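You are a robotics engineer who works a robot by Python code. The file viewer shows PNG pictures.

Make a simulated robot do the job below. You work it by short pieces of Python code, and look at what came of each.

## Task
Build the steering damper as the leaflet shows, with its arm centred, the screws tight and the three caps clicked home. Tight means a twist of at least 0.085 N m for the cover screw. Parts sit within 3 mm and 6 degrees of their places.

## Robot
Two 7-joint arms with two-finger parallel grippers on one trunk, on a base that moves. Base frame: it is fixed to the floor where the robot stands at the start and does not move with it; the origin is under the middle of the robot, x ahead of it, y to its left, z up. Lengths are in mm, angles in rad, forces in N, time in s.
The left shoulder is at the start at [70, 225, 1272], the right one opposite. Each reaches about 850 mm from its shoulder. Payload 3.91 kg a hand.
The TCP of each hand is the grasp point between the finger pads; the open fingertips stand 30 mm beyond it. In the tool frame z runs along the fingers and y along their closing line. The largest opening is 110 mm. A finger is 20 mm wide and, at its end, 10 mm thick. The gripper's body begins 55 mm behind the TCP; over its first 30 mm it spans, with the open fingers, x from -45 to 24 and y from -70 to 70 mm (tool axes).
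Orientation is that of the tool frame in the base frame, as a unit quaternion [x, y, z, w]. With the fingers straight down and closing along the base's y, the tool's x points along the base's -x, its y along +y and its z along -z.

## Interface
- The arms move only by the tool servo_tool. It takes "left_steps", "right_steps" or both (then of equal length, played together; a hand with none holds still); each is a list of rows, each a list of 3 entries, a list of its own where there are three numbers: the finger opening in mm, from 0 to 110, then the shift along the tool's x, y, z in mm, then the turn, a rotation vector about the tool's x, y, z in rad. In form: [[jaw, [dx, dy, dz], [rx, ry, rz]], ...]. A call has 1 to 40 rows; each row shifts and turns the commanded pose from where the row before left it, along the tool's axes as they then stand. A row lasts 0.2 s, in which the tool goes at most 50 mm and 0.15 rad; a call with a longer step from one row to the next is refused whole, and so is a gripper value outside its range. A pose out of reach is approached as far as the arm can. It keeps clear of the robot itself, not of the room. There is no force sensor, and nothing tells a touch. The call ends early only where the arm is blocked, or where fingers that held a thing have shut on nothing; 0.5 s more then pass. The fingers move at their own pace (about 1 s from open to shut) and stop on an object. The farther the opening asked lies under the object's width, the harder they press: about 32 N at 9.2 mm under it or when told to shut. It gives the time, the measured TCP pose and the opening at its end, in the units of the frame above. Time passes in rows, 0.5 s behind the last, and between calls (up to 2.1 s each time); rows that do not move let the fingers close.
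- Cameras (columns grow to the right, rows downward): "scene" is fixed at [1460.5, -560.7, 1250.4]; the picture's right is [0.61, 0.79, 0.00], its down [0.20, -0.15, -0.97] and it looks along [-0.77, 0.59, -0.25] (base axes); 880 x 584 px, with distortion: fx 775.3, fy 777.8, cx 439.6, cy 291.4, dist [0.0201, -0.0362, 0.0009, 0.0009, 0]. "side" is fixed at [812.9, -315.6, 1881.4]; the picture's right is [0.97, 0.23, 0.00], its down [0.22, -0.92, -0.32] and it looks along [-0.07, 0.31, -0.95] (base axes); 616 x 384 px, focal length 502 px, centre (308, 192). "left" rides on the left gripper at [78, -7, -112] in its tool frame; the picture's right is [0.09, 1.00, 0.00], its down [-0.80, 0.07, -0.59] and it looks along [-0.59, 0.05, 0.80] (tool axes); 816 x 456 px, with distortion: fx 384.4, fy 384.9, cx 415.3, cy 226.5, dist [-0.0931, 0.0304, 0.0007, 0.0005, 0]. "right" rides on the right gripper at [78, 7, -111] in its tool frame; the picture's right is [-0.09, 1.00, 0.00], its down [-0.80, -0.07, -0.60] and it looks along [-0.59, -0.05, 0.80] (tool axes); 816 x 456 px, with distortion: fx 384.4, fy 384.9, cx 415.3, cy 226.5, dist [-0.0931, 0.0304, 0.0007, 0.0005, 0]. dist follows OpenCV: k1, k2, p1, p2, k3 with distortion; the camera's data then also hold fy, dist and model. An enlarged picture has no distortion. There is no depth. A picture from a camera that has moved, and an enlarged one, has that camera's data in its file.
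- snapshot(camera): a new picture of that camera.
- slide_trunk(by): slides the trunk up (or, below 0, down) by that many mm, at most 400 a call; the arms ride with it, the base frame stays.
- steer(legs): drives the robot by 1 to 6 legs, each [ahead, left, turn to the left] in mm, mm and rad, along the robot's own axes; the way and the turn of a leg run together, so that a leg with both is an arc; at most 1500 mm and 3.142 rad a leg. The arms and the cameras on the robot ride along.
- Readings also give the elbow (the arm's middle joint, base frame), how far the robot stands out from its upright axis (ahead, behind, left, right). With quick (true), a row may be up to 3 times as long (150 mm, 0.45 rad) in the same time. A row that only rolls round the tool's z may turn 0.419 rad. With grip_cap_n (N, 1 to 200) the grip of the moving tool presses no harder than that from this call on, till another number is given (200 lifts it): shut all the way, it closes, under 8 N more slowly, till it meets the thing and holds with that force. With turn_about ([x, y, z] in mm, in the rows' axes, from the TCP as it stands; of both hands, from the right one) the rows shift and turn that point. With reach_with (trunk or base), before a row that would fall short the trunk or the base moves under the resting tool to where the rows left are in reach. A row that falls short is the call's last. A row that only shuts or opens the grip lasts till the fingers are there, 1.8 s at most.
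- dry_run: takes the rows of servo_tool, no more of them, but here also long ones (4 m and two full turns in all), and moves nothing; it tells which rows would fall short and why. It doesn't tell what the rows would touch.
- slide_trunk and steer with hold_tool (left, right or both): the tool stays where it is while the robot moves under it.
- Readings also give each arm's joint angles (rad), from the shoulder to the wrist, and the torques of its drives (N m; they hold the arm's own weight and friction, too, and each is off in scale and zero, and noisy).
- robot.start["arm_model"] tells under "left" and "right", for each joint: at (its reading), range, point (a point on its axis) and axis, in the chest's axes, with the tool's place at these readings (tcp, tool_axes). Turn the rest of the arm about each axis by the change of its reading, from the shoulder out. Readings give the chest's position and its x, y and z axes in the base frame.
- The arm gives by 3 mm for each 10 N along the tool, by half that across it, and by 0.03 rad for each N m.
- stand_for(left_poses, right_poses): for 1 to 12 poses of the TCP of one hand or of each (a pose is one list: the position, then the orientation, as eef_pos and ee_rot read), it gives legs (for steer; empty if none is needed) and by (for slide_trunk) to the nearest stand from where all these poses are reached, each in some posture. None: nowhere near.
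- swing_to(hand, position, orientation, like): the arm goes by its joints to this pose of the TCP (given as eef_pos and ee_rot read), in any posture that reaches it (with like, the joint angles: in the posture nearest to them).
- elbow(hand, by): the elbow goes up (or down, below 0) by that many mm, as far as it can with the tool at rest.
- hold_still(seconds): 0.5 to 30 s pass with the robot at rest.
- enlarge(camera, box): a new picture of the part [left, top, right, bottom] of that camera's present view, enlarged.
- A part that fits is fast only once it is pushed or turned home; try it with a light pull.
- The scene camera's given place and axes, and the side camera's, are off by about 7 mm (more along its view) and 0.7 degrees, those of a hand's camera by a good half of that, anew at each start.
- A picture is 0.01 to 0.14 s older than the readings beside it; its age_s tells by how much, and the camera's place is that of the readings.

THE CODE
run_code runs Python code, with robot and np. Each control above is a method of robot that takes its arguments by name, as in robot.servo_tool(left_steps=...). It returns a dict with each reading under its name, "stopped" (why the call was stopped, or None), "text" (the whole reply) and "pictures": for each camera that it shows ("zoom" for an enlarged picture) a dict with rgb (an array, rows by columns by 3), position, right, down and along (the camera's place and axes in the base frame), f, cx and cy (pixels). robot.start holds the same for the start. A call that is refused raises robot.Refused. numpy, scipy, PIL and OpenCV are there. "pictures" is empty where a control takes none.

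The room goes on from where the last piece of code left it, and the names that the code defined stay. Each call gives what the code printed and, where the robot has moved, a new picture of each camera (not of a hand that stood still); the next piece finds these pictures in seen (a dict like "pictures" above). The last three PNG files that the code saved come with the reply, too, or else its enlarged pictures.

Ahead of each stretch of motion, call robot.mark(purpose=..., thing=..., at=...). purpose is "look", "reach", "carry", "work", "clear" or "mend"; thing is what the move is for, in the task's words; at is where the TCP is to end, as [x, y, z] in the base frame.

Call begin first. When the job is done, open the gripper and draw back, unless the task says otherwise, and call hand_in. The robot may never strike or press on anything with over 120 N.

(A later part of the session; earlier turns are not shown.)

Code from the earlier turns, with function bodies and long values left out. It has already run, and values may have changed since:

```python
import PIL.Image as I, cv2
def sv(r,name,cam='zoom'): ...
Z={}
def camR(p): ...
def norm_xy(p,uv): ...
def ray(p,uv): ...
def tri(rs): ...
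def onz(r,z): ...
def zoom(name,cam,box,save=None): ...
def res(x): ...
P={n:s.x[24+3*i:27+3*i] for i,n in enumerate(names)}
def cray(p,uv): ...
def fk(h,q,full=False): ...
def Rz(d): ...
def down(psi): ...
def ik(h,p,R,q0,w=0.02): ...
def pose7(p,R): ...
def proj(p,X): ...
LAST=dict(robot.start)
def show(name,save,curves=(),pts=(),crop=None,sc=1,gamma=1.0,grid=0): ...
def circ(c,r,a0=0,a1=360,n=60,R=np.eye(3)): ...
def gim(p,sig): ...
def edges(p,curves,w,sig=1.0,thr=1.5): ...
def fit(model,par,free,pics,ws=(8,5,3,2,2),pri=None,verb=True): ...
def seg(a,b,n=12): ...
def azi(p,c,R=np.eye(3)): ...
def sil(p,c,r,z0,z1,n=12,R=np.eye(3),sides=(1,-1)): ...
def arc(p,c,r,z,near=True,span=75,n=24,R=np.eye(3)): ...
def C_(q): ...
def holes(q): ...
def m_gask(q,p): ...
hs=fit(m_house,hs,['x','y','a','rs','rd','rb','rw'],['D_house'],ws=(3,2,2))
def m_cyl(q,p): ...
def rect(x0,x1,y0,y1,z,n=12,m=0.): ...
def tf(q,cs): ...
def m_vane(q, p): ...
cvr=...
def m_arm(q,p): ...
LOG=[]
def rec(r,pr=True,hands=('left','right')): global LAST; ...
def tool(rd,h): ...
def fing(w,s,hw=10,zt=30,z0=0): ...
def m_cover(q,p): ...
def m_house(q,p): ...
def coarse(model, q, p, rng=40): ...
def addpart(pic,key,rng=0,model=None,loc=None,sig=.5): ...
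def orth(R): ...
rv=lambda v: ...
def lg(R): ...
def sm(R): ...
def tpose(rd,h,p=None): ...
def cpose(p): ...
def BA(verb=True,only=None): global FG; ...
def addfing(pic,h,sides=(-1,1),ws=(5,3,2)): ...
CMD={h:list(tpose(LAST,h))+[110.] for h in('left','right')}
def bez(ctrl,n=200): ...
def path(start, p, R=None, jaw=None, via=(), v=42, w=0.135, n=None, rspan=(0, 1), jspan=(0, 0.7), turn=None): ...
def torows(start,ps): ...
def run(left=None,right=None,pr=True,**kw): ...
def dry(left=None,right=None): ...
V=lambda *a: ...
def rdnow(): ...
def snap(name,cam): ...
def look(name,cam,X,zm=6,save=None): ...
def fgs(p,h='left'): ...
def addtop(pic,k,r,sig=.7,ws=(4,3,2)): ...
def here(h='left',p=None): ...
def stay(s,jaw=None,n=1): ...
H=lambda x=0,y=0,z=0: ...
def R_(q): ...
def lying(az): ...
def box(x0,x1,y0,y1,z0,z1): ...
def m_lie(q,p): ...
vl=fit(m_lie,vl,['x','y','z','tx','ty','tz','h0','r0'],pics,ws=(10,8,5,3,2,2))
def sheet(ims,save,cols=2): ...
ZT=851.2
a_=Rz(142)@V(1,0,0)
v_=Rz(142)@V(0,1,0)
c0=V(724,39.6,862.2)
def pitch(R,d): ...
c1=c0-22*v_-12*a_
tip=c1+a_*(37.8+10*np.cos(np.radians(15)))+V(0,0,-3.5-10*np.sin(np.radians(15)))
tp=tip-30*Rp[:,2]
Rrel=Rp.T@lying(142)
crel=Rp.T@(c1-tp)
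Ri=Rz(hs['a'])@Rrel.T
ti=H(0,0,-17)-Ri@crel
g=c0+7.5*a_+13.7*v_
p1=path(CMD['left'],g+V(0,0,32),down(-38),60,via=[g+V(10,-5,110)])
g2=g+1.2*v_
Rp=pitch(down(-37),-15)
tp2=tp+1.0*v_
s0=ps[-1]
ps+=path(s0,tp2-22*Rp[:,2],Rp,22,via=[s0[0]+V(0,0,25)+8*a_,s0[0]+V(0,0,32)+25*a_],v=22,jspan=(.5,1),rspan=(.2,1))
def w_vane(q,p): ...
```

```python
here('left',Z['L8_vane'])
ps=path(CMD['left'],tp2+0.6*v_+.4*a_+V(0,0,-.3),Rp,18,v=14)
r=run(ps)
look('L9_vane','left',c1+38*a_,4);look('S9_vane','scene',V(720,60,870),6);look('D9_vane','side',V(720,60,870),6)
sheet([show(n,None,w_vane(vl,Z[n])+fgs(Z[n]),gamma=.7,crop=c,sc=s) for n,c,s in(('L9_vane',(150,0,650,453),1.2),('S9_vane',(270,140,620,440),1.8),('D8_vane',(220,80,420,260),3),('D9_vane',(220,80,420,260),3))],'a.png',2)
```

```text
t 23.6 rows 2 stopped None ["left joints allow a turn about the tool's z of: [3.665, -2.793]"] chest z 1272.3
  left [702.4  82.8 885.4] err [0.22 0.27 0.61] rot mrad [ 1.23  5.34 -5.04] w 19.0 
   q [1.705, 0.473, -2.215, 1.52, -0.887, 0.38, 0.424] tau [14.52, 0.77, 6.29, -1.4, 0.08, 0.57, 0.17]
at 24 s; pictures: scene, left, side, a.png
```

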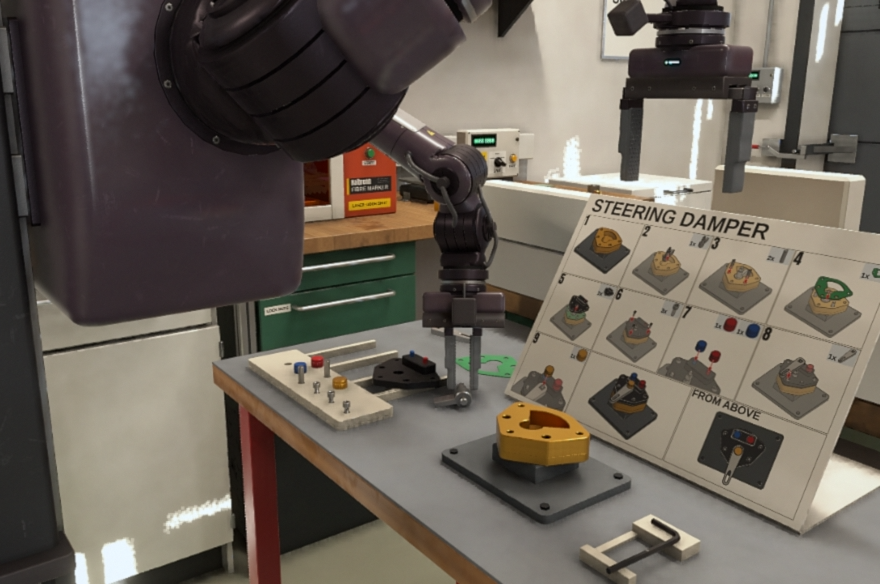

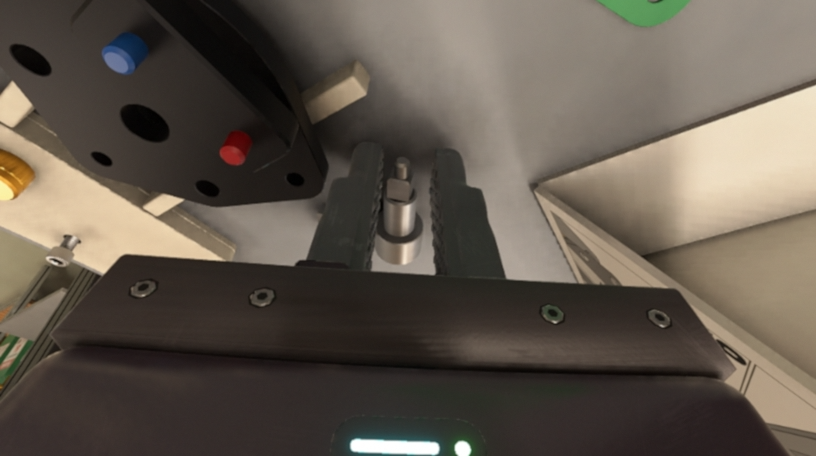

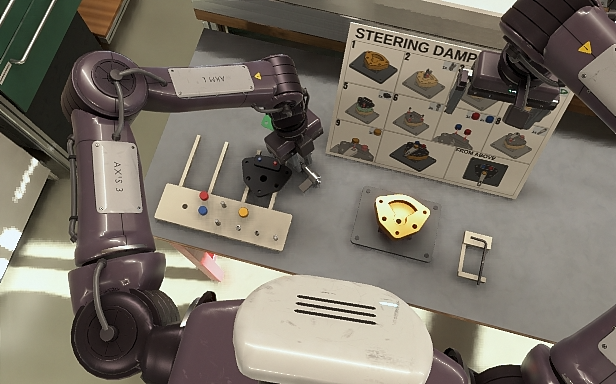

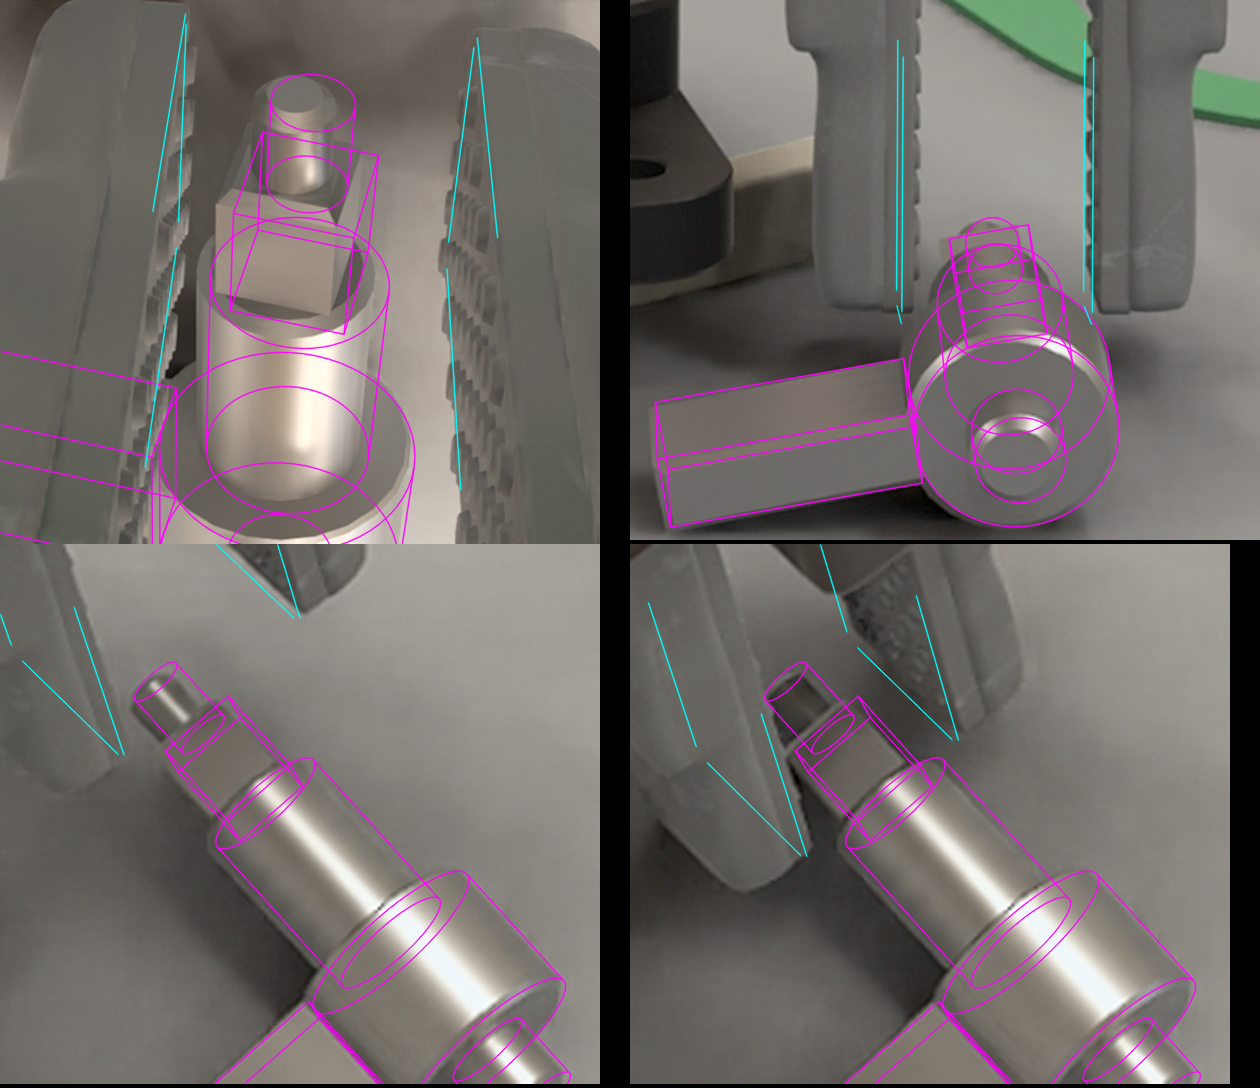

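```python
s0=CMD['left'];ps=[(s0[0]+1.2*v_+V(0,0,-1),s0[1],18)];ps+=stay(ps[-1],0)
ps+=path(ps[-1],ps[-1][0]+V(0,0,7),v=5)
r=run(ps)
t,R=tpose(LAST,'left');vl.update(a=0,z=868.2)
look('L10_vane','left',t+R@V(-8,0,25),4);look('S10_vane','scene',V(720,60,870),6);look('D10_vane','side',V(720,60,870),6)
sheet([show(n,None,w_vane(vl,Z[n])+fgs(Z[n]),gamma=.7,crop=c,sc=s) for n,c,s in(('L10_vane',(150,0,650,453),1.2),('S10_vane',(270,140,620,440),1.8),('D10_vane',(220,80,440,300),2.5))],'a.png',3)
```

```text
t 25.1 rows 4 stopped None ["left joints allow a turn about the tool's z of: [3.665, -2.793]"] chest z 1272.3
  left [701.   82.6 890.9] err [-0.44  1.01  0.11] rot mrad [ 1.23  5.34 -5.04] w 8.4 
   q [1.716, 0.483, -2.21, 1.538, -0.895, 0.379, 0.428] tau [15.12, -0.37, 6.5, -1.39, 0.09, 0.75, 0.1]
at 25 s; pictures: scene, left, side, a.png
```

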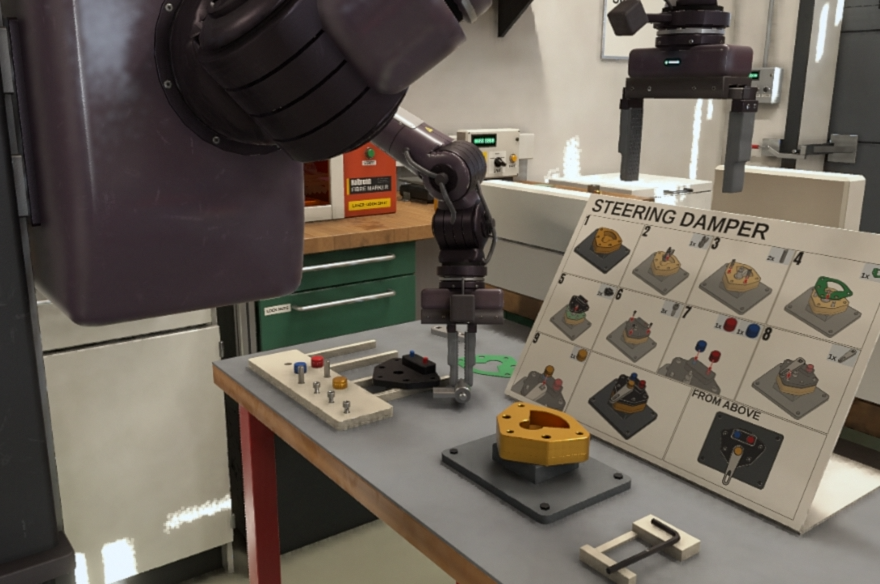

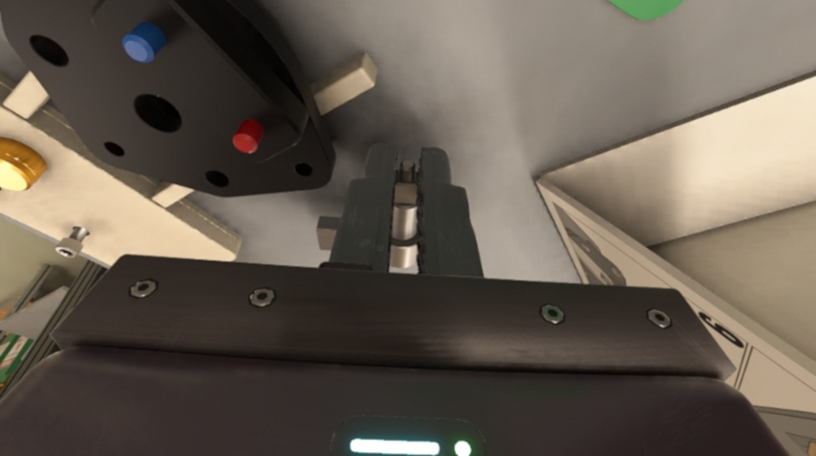

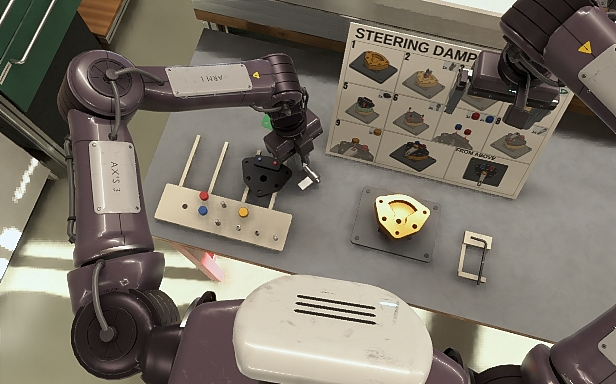

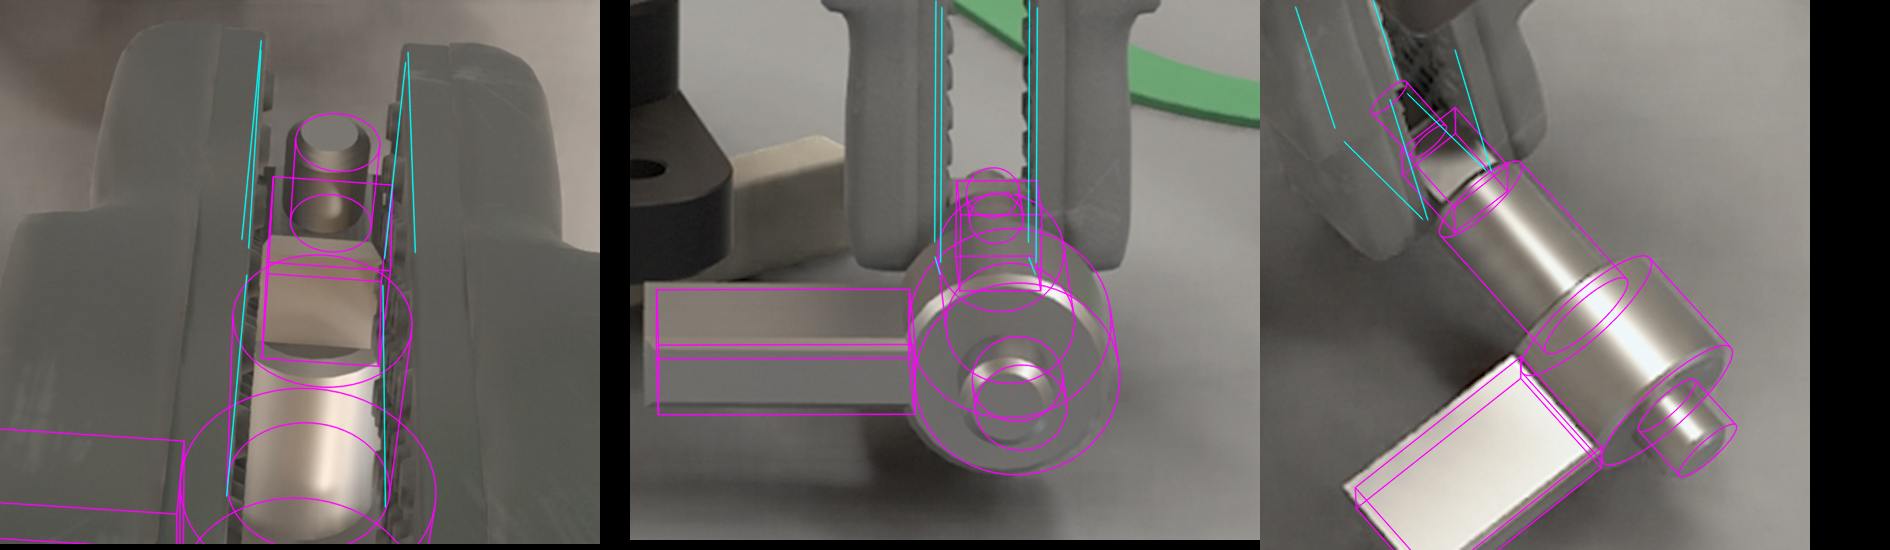

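```python
def same(name,old):
    # the same window of a hand camera as an earlier enlargement
    return Z[name]
def flow(a,b,box):
    # shift (px of a) of a patch between two enlargements of one camera
    pa,pb=Z[a],Z[b];k=pb['f']/pa['f'];Mx=np.array([[k,0,pb['cx']-k*pa['cx']],[0,k,pb['cy']-k*pa['cy']]])
    ib=cv2.warpAffine(pb['rgb'],Mx,pa['rgb'].shape[1::-1],flags=cv2.INTER_LINEAR|cv2.WARP_INVERSE_MAP);x0,y0,x1,y1=box
    f=lambda i:cv2.cvtColor(i,cv2.COLOR_RGB2GRAY).astype(np.float32)
    W=np.array([[1,0,x0],[0,1,y0]],np.float32);cc,W=cv2.findTransformECC(f(pa['rgb'])[y0:y1,x0:x1],f(ib),W,cv2.MOTION_TRANSLATION,(3,100,1e-6),None,5)
    return W[:,2]-[x0,y0],round(cc,3)
r=rec(robot.hold_still(seconds=1.5),hands=['left'])
look('L11_vane','left',t+R@V(-8,0,25),4);look('S11_vane','scene',V(720,60,870),6)
print(flow('L10_vane','L11_vane',(380,80,465,320)),flow('S10_vane','S11_vane',(420,280,540,400)),flow('S10_vane','S11_vane',(375,130,560,230)))
```

```text
t 26.6 stopped None chest [826.7, -397.8, 1272.3]
left [700.8, 82.9, 890.7] [0.317, 0.94, -0.042, 0.121] w 8.4 q [1.716, 0.483, -2.21, 1.536, -0.895, 0.379, 0.428] tau [15.29, 0.06, 6.54, -1.11, 0.2, 0.65, 0.11]
(array([-0.12,  0.04]), 0.998) (array([-0.05, -2.88]), 0.999) (array([-0.29, -1.35]), 0.991)
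at 27 s; pictures: scene, side, 196_zoom.png, 198_zoom.png
```

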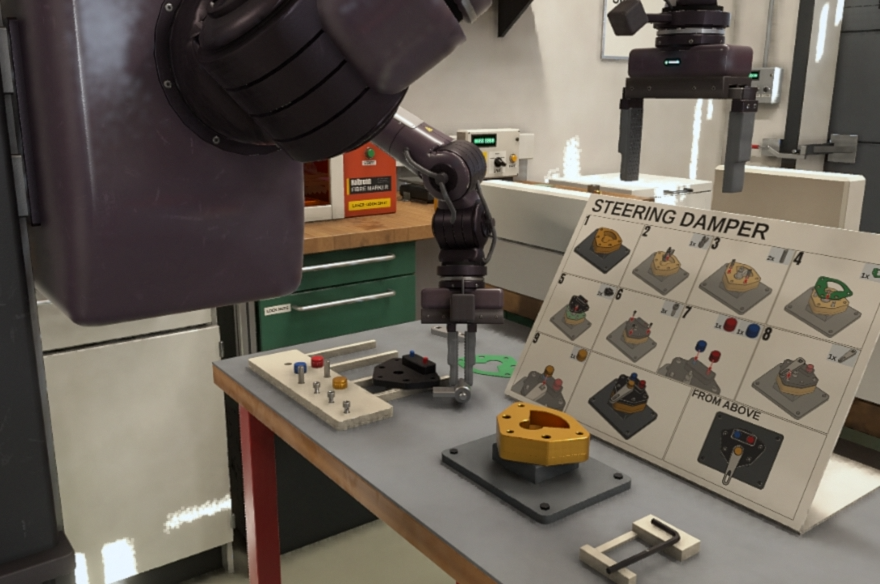

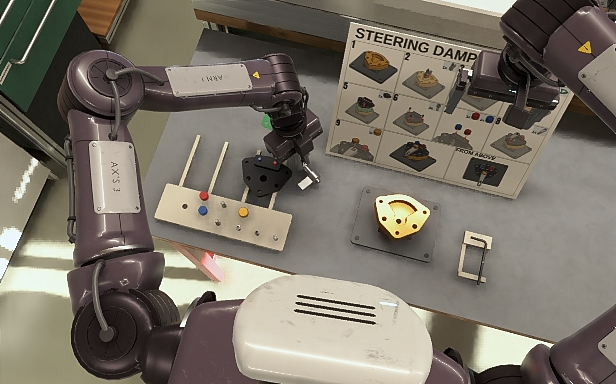

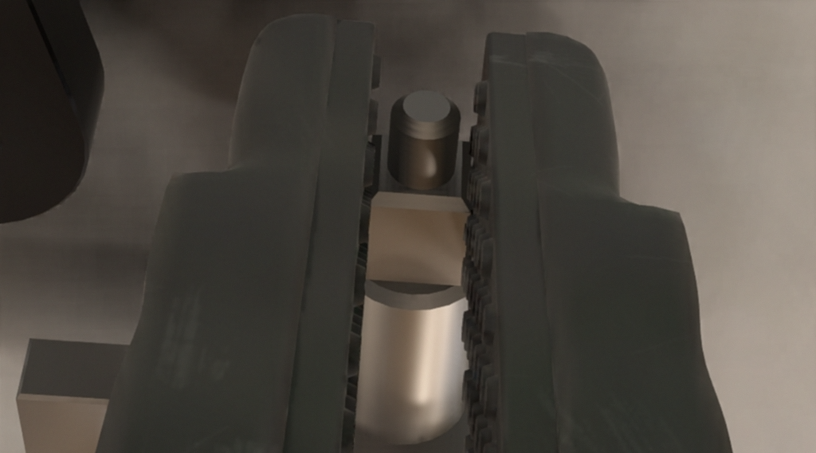

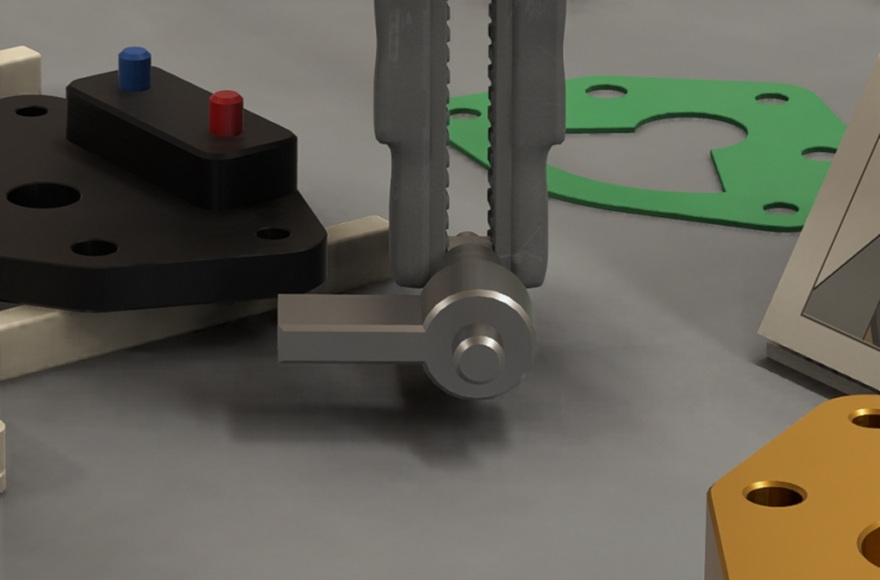

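```python
def pathA(start,about,p,R=None,**kw):
    about=np.asarray(about,float);s=(start[0]+start[1]@about,start[1],start[2])
    return [(a-B@about,B,j) for a,B,j in path(s,p,R,**kw)]
t,R=tpose(Z['L10_vane']['rd'],'left',Z['L10_vane'])
crel=R.T@(V(746.2,48.4,868.8)-t);print(crel);crel[1]=0
Rrel=pitch(down(-38),-15).T@lying(142);Ri=Rz(hs['a'])@Rrel.T
s0=CMD['left'];h0=s0[0]+s0[1]@crel
ps=pathA(s0,crel,H(0,0,14),Ri,turn=-144.6,via=[h0+V(0,0,25),V(775,25,915),V(830,0,936),H(-15,0,26)],rspan=(.05,.85),w=.13,v=25)
print(len(ps),np.array([np.r_[p+B@crel,p-190*B[:,2]] for p,B,j in ps])[::3])
ps+=stay(ps[-1],n=2)
tx=dry(ps)
if tx.startswith('every row'):
    robot.mark(purpose='carry',thing='vane shaft',at=[907,-8,947])
    r=run(ps)
    t,R=tpose(LAST,'left');c=t+R@crel;vu=dict(x=c[0],y=c[1],z=c[2],B=R@Rrel,a=0,tx=0,ty=0,tz=0)
    look('L12','left',H(0,0,10),2);look('S12','scene',H(0,0,20),6);look('D12','side',H(0,0,15),6)
    sheet([show(n,None,w_vane(vu,Z[n])+m_house(hs,0),crop=c,sc=s) for n,c,s in(('L12',None,1),('S12',(180,20,820,480),1),('D12',(130,40,490,330),1.6))],'a.png',2)
```

```text
[-48.38  -0.21  35.66]
34 [[ 746.14   47.9   869.43  662.18  111.18 1074.88]
 [ 746.85   47.35  877.91  674.46  110.4  1087.79]
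 [ 753.45   42.37  894.54  722.49   90.75 1118.07]
 [ 770.25   30.76  909.4   767.62   41.44 1139.93]
 [ 790.46   19.09  919.74  787.39  -16.66 1147.72]
 [ 812.99    9.77  927.23  780.35  -64.68 1143.23]
 [ 837.23    3.1   931.62  754.01  -87.92 1126.69]
 [ 862.26   -1.57  933.59  721.82  -78.79 1099.66]
 [ 887.55   -5.09  933.43  699.95  -38.39 1063.68]
 [ 911.5    -7.64  930.41  706.79   -4.17 1036.93]
 [ 925.96   -8.71  925.48  720.59   -3.   1030.62]
 [ 930.26   -8.9   922.71  724.89   -3.19 1027.85]]
dry 36 every row is in reach
t 33.9 rows 36 stopped None ["left joints allow a turn about the tool's z of: [1.222, -5.76]"] chest z 1272.3
  left [907.2  -7.9 979.6] err [-1.15  0.39  0.92] rot mrad [ 3.16  1.95 -2.57] w 8.4 
   q [1.405, 0.651, -2.14, 1.874, 0.209, 0.314, -2.016] tau [12.51, 0.87, 7.3, 3.87, 2.59, 0.97, 0.1]
at 34 s; pictures: scene, left, side, a.png
```

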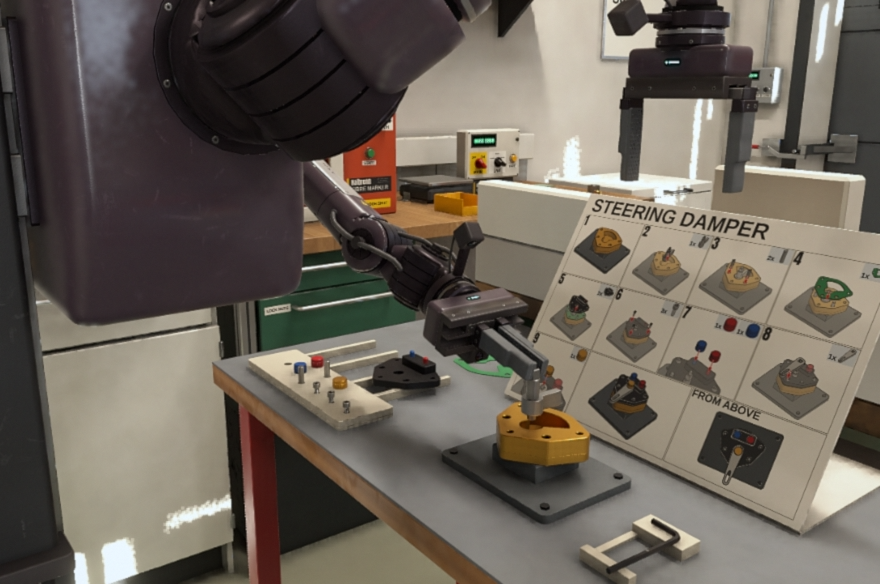

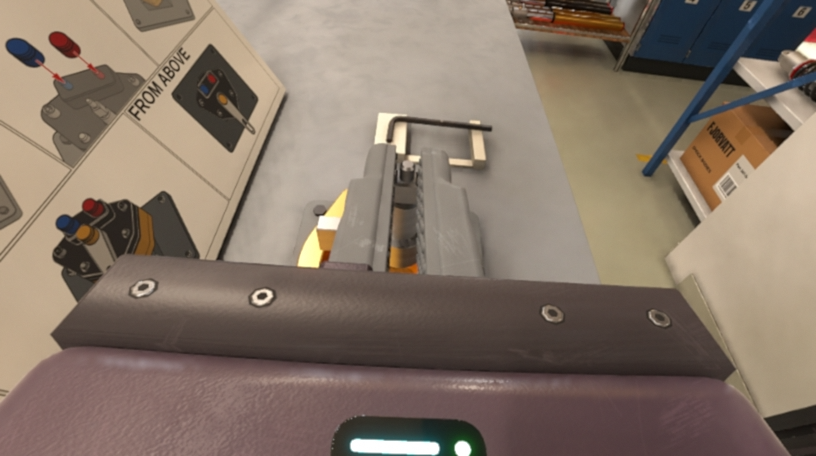

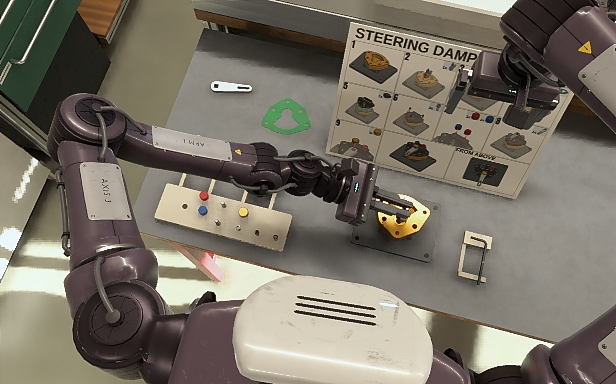

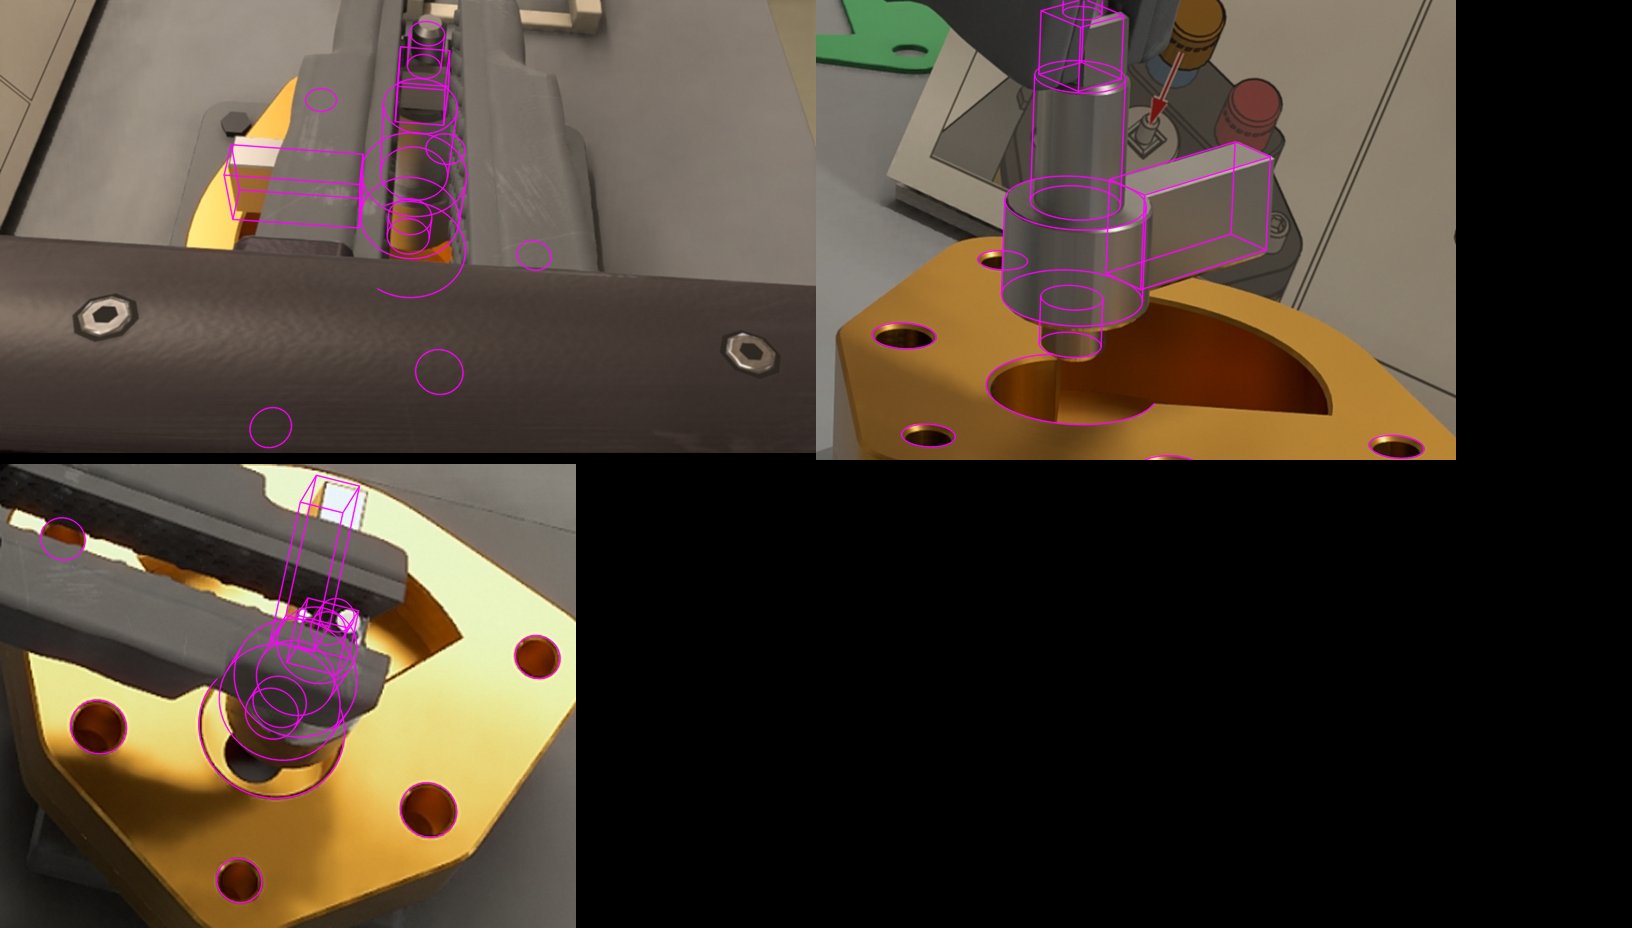

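```python
def m_up(q,p):
    c=C_(q);R=R_(q);L=q['L']
    if p['cam']=='scene': return sil(p,c,q['rh'],2,14,R=R,sides=(-1,))+sil(p,c,7,20,35,R=R)+sil(p,c,4.85,-6.5,-4.5,R=R)+[arc(p,c,7,16,True,60,R=R)]+tf(q,[seg((4,14,0),(4,37,0)),seg((-4,22,16),(-4,37,16)),seg((4,L,1),(4,L,15)),seg((-3,L,16),(3,L,16))])
    return tf(q,[seg((-3,L,16),(3,L,16)),seg((4,32,16),(4,L-.5,16)),seg((-4,33,16),(-4,L-.5,16)),circ((0,0,.8),q['rh'],185,300,24)])
vu.update(L=38.8,rh=11,x=vu['x']+1.5,y=vu['y']-.5,z=vu['z']-.3)
vu=fit(m_up,vu,['x','y','z','tx','ty','tz','L','rh'],['S12','D12'],ws=(5,3,2,2),pri=dict(tx=.4,ty=1,tz=.3,L=.5,rh=.2))
print('stub end',C_(vu)+R_(vu)@[0,0,-8]-H(),'axis tilt mrad',1000*R_(vu)[:,2],1000*(R@Rrel)[:,2])
sheet([show(n,None,m_up(vu,Z[n]),crop=c,sc=s) for n,c,s in(('S12',(330,60,680,400),2),('D12',(230,40,430,260),3))],'a.png',2)
```

```text
{'x': np.float64(930.49), 'y': np.float64(-9.34), 'z': np.float64(923.36), 'tx': 0.93, 'ty': 1.53, 'tz': 1.08, 'L': 39.34, 'rh': 11.38} med 0.31 n 308 / 317
stub end [-0.01 -0.29  6.65] axis tilt mrad [ 28.92 -19.11 999.4 ] [  1.95  -3.16 999.99]
at 34 s; pictures: a.png
```

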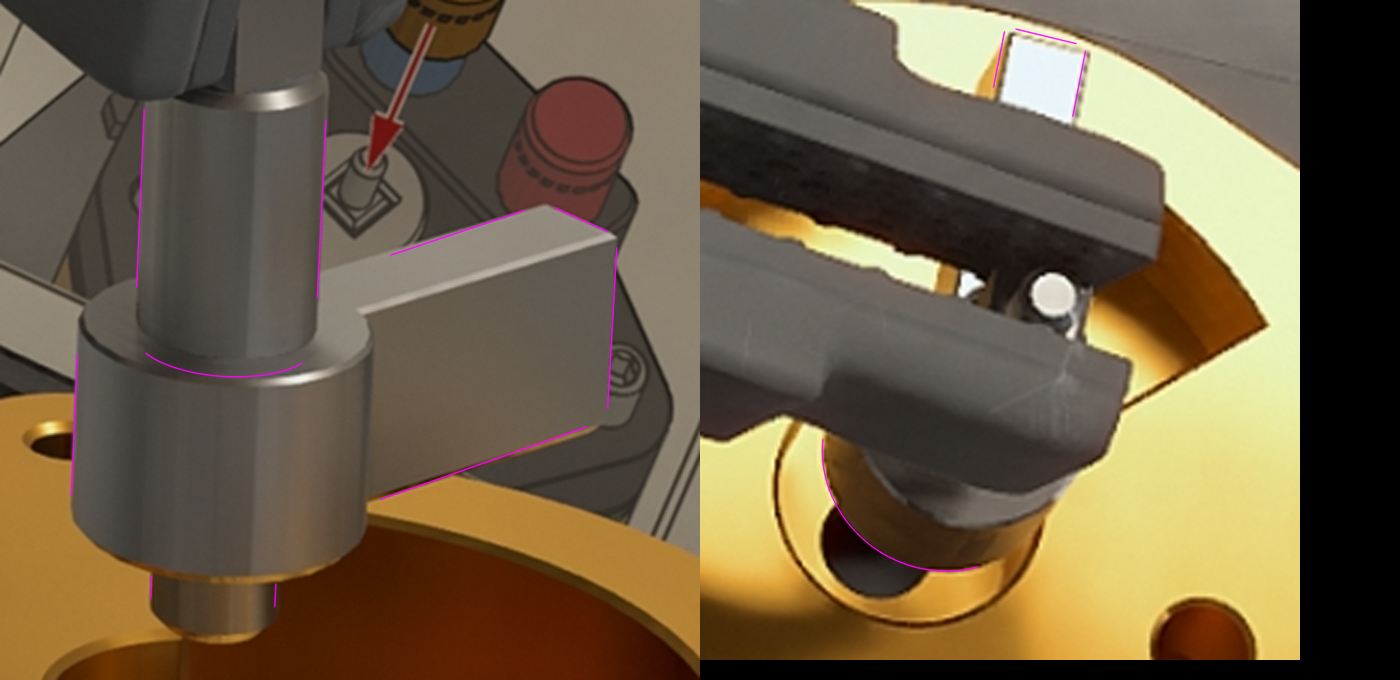

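```python
def m_up(q,p):
    c=C_(q);R=R_(q);L=q['L']
    if p['cam']=='scene': return sil(p,c,q['rh'],2,14,R=R,sides=(-1,))+sil(p,c,7,20,35,R=R)+sil(p,c,4.85,-6.5,-4.5,R=R)+[arc(p,c,3.8,-8,True,40,R=R),arc(p,c,q['rh'],.8,True,60,R=R)]+tf(q,[seg((4,14,0),(4,37,0)),seg((-4,22,16),(-4,37,16)),seg((4,L,1),(4,L,15)),seg((-3,L,16),(3,L,16))])
    return tf(q,[seg((-3,L,16),(3,L,16)),seg((4,32,16),(4,L-.5,16)),seg((-4,33,16),(-4,L-.5,16)),circ((0,0,.8),q['rh'],185,300,24),circ((0,0,55.5),2.2,n=40)])
vu.update(tx=0,ty=.5,tz=0,x=930.8,y=-9.4)
vu=fit(m_up,vu,['x','y','z','tx','ty','tz','L','rh'],['S12','D12'],ws=(4,3,2,2),pri=dict(tx=.4,ty=1,tz=.3,L=.5,rh=.2))
print('stub end',C_(vu)+R_(vu)@[0,0,-8]-H(),'axis tilt mrad',1000*R_(vu)[:,2])
sheet([show(n,None,m_up(vu,Z[n]),crop=c,sc=s) for n,c,s in(('S12',(330,60,680,400),1.5),('D12',(230,40,430,260),2.3))],'a.png',2)
```

```text
{'x': 930.51, 'y': -9.33, 'z': np.float64(923.44), 'tx': -0.08, 'ty': 0.6, 'tz': 0.61, 'L': 40.07, 'rh': 11.46} med 0.29 n 375 / 381
stub end [ 0.15 -0.42  6.73] axis tilt mrad [ 12.39  -1.63 999.92]
at 34 s; pictures: a.png
```

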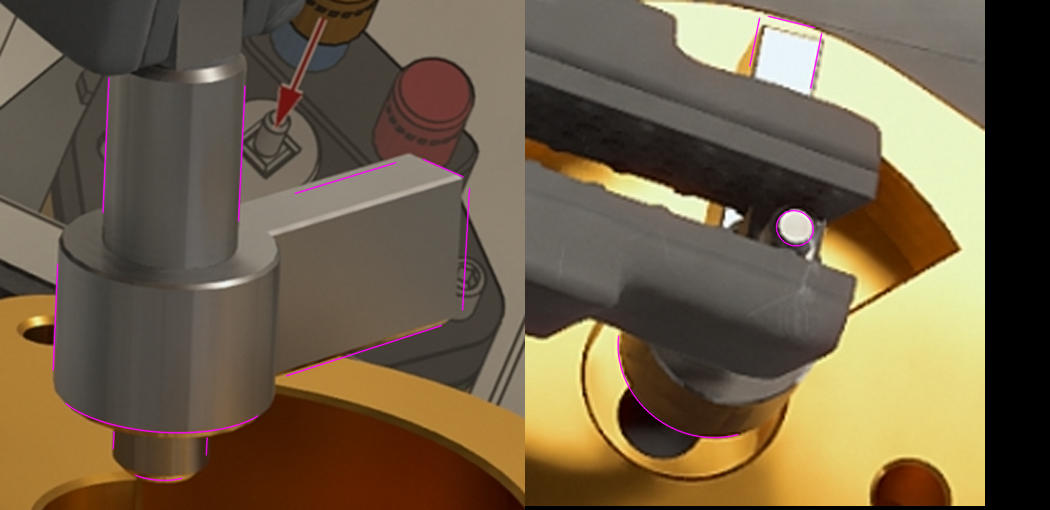

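```python
s0=CMD['left'];h0=s0[0]+s0[1]@crel
ps=pathA(s0,crel,h0+V(-.1,.1,-32),rv([0,-.01,0])@s0[1],v=6,rspan=(0,.4));ps+=stay(ps[-1])
r=run(ps)
vu.update(x=hs['x'],y=hs['y'],z=hs['z']-17,B=Rz(hs['a']),tx=0,ty=0,tz=0)
look('S13','scene',H(0,0,10),6);look('D13','side',H(0,0,10),6)
sheet([show(n,None,w_vane(vu,Z[n])[7:],crop=c,sc=s) for n,c,s in(('S13',(300,60,680,420),1.6),('D13',(200,60,430,280),2.6))],'a.png',2)
```

```text
t 35.6 rows 8 stopped None ["left joints allow a turn about the tool's z of: [1.047, -5.934]"] chest z 1272.4
  left [907.7  -8.9 946.4] err [ 0.01 -0.71 -0.05] rot mrad [ 0.19 -0.81 -2.2 ] w 8.4 
   q [1.325, 0.616, -2.15, 1.791, 0.251, 0.351, -2.058] tau [12.1, -0.09, 7.02, 4.54, 2.43, 1.04, 0.09]
at 36 s; pictures: scene, left, side, a.png
```

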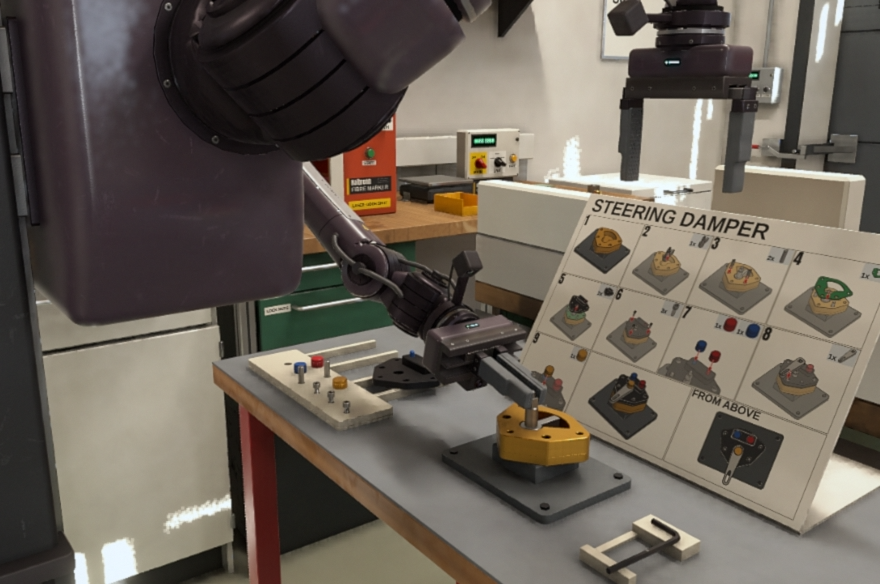

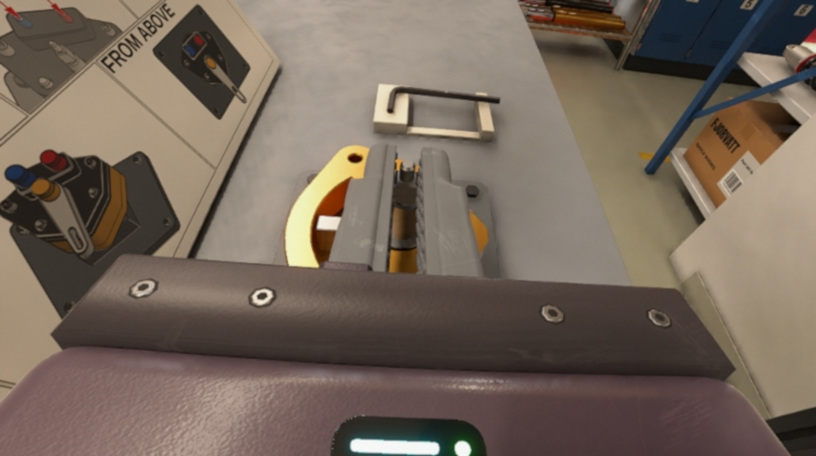

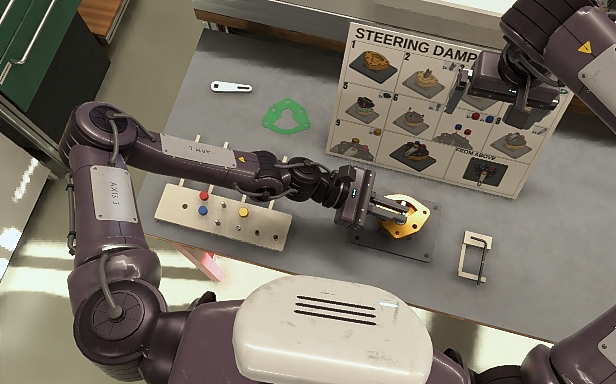

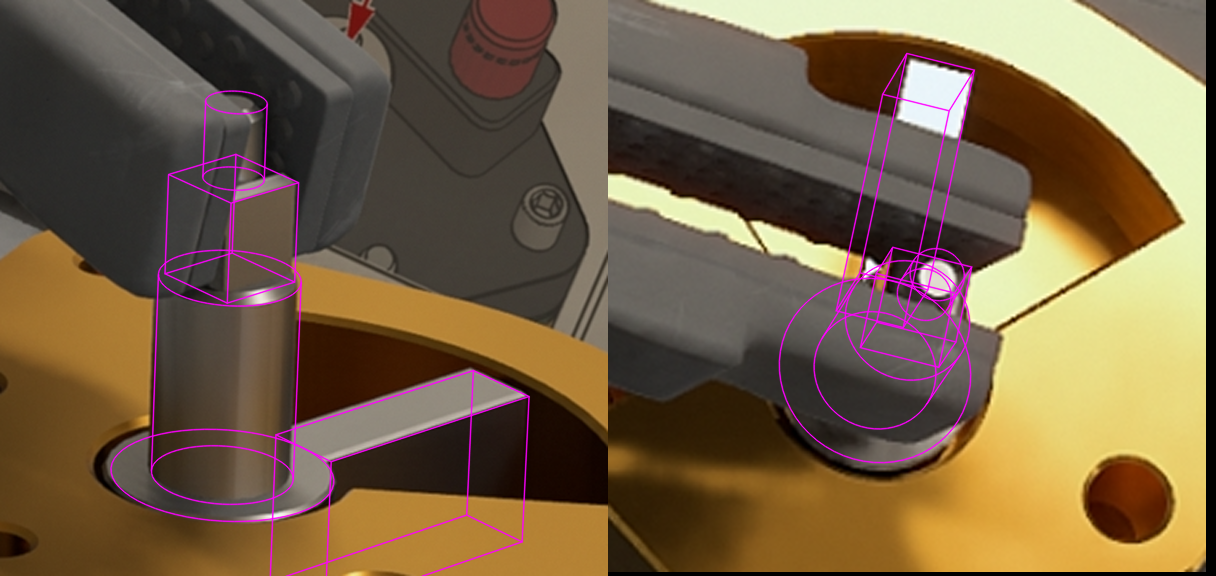

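```python
s0=CMD['left'];ps=[(s0[0]+V(0,0,-.7),s0[1],0)];ps+=stay(ps[-1],20);s0=ps[-1]
tg=P['dow2']+V(0,0,42)
p2=path(s0,tg,down(-45),20,turn=136.6,via=[s0[0]+V(-12,0,25),s0[0]+V(-60,0,60),tg+V(120,10,80),tg+V(0,0,50)],rspan=(.1,.95),w=.147,v=45)
print(len(p2))
robot.mark(purpose='clear',thing='vane shaft',at=[float(x) for x in s0[0]]);run(ps,pr=False)
robot.mark(purpose='reach',thing='dowel pin',at=[float(x) for x in P['dow2']+V(0,0,18)])
r=run(p2+stay(p2[-1]))
look('S14','scene',H(0,0,10),6);look('D14','side',H(0,0,10),6)
look('L14','left',P['dow2']+V(10,0,0),2.5);look('S14b','scene',P['dow2'],6)
def w_cyl(c,r,h,p,R=np.eye(3)): return sil(p,c,r,-h,0,2,R)+[circ(c+R@[0,0,z],r,R=R) for z in(0,-h)]
sheet([show(n,None,w_vane(vu,Z[n])[7:],crop=c,sc=s) for n,c,s in(('S14',(300,60,680,420),1.25),('D14',(200,60,430,280),2))]+[show(n,None,w_cyl(P['dow2'],4,24,Z[n])+[circ(P['gold'],9)]+fgs(Z[n]),crop=c,sc=s) for n,c,s in(('L14',(100,0,700,453),1),('S14b',(290,140,620,440),1.5))],'a.png',2)
```

```text
26
t 36.5 rows 2 stopped None ["left joints allow a turn about the tool's z of: [1.047, -5.934]"] chest z 1272.4
t 43.3 rows 27 stopped None ["left joints allow a turn about the tool's z of: [3.316, -2.793]"] chest z 1271.5
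  left [566.7 -50.4 929.9] err [-2.21  1.29  0.84] rot mrad [-1.85  0.77 -9.42] w 20.4 
   q [1.799, 1.117, -2.136, 2.204, -1.22, -0.131, 0.237] tau [9.34, -1.2, 5.77, 1.66, -0.27, 0.09, 0.04]
at 43 s; pictures: scene, left, side, a.png
```

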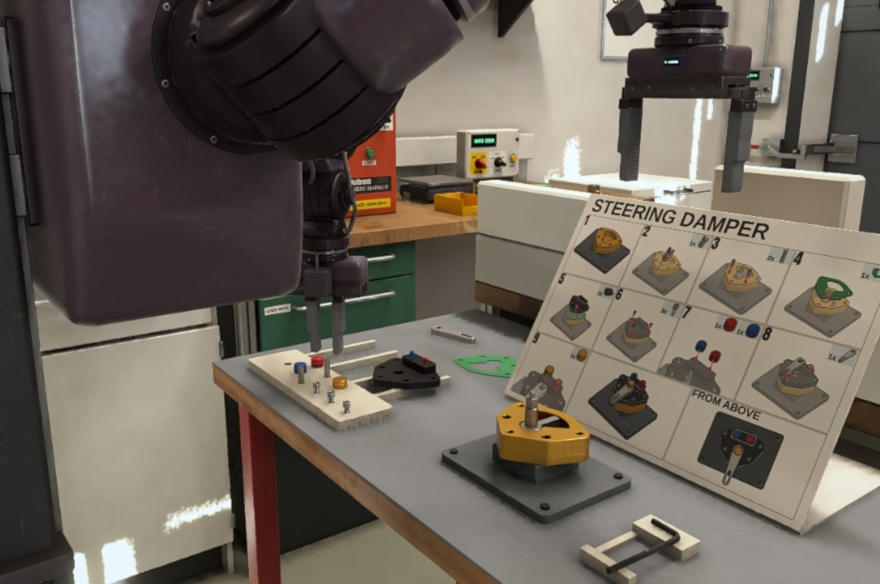

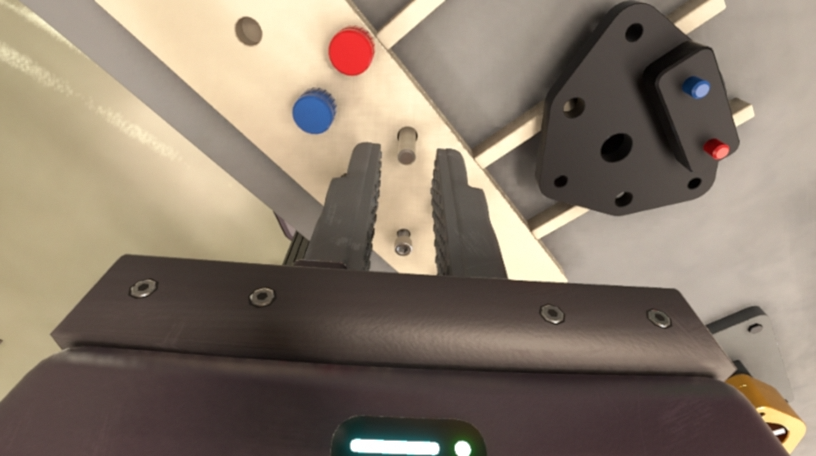

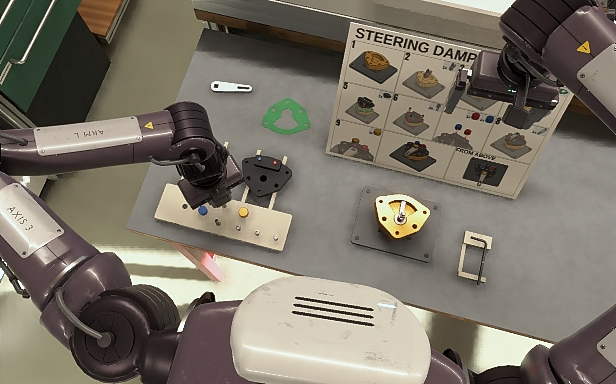

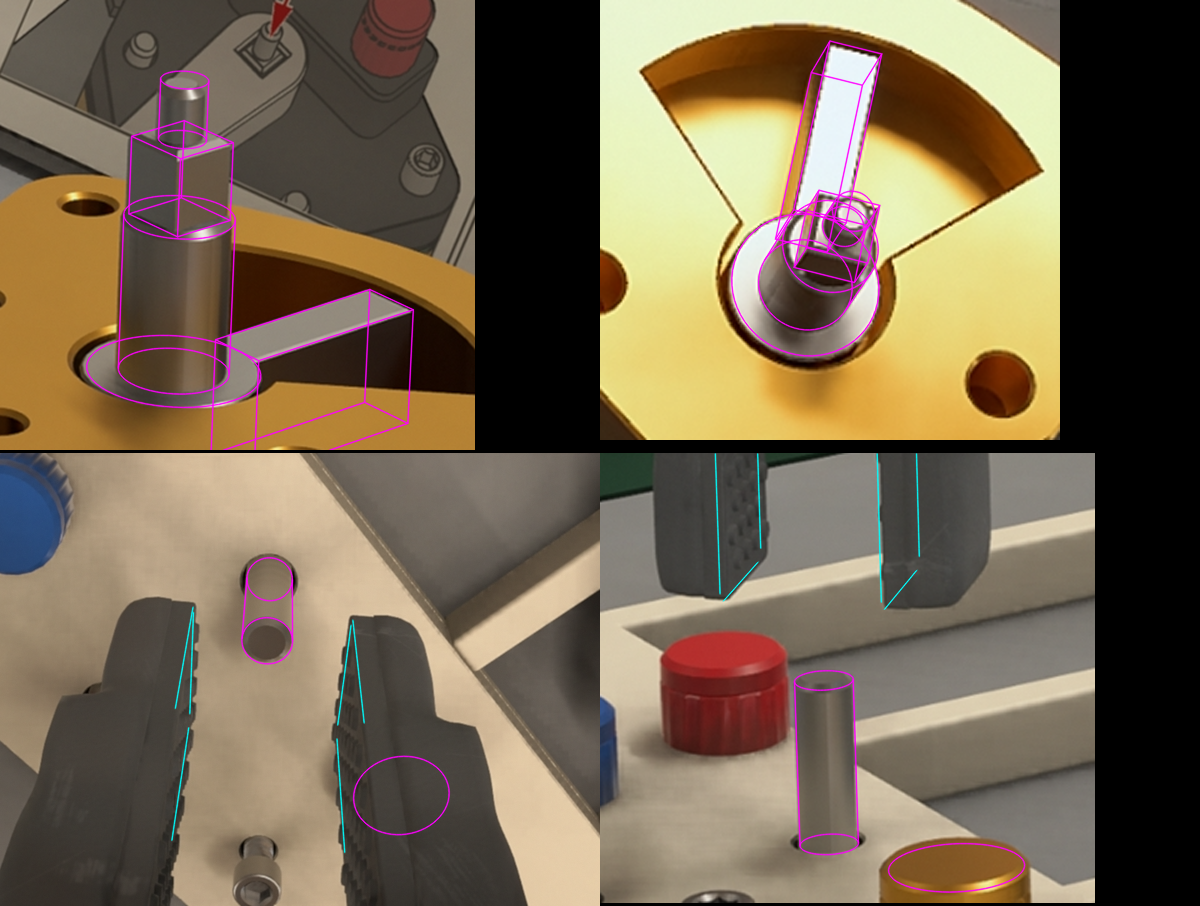

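```python
def here(h='left',p=None,k=.6):
    if p is None and h in LAST.get('pictures',{}): p=LAST['pictures'][h]
    t,R=tpose(LAST,h,p);R0=CMD[h][1];CMD[h]=[t,rv(k*lg(R@R0.T))@R0,CMD[h][2]];return CMD[h]
_run=run
def run(left=None,right=None,pr=True,**kw):
    d={h:list(x) for h,x in(('left',left),('right',right)) if x};n=max(map(len,d.values()))
    for h in d: d[h]+=[d[h][-1]]*(n-len(d[h]))
    rows={h+'_steps':torows(CMD[h],d[h]) for h in d}
    r=robot.servo_tool(**rows,**kw);rec(r,False);LOG[-1]['rows']=rows
    extra=[l for l in r['text'].split('\n') if not l.startswith(('t:','left_','right_','trunk','robot x','stands','chest','left joints allow','right joints allow'))]
    if pr or r['stopped'] or extra: print('t',r['t'],'rows',n,r['stopped'] or '',extra or '','chest z',r['chest position'][2])
    for h in d:
        CMD[h]=list(d[h][-1]);t,R=tpose(r,h,r['pictures'].get(h));LOG[-1]['cmd_'+h]=list(CMD[h])
        if pr: print(' ',h,t,'err',t-CMD[h][0],'mrad',(1000*lg(R@CMD[h][1].T)).round(1),'w',r[h+'_gripper_width'],'\n   q',r[h+'_joint angles'],'tau',r[h+'_joint torques'])
        if r['stopped']: CMD[h]=[t,R,CMD[h][2]]
    if r['stopped']: raise RuntimeError(r['stopped'])
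    return r
s0=here();ps=path(s0,P['dow2']+V(0,0,18),down(-45),18,v=10);ps+=stay(ps[-1],0);ps+=path(ps[-1],ps[-1][0]+V(0,0,5),v=5)
r=run(ps)
t,R=tpose(LAST,'left');look('L15','left',t+R@V(0,0,30),4);look('S15','scene',t+R@V(0,0,30),6)
rec(robot.hold_still(seconds=1.0),False)
look('L16','left',t+R@V(0,0,30),4);look('S16','scene',t+R@V(0,0,30),6)
sheet([show(n,None,w_cyl(t+R@V(0,0,18),4,32,Z[n]),crop=c,sc=s) for n,c,s in(('L15',(290,40,530,400),1.3),('L16',(290,40,530,400),1.3),('S15',(360,180,520,420),1.95),('S16',(360,180,520,420),1.95))],'a.png',4)
print(flow('L15','L16',(378,230,440,340)),LAST['left_gripper_width'])
```

```text
t 46.6 rows 7   chest z 1271.5
  left [570.1 -52.1 910.5] err [ 1.19 -0.41  0.44] mrad [-2.6 -1.1  4. ] w 6.4 
   q [1.742, 1.096, -2.145, 2.176, -1.175, -0.169, 0.239] tau [8.93, -2.26, 5.89, 1.89, -0.09, 0.1, 0.16]
(array([ 0.05, -0.02]), 0.999) 6.4
at 48 s; pictures: scene, left, side, a.png
```

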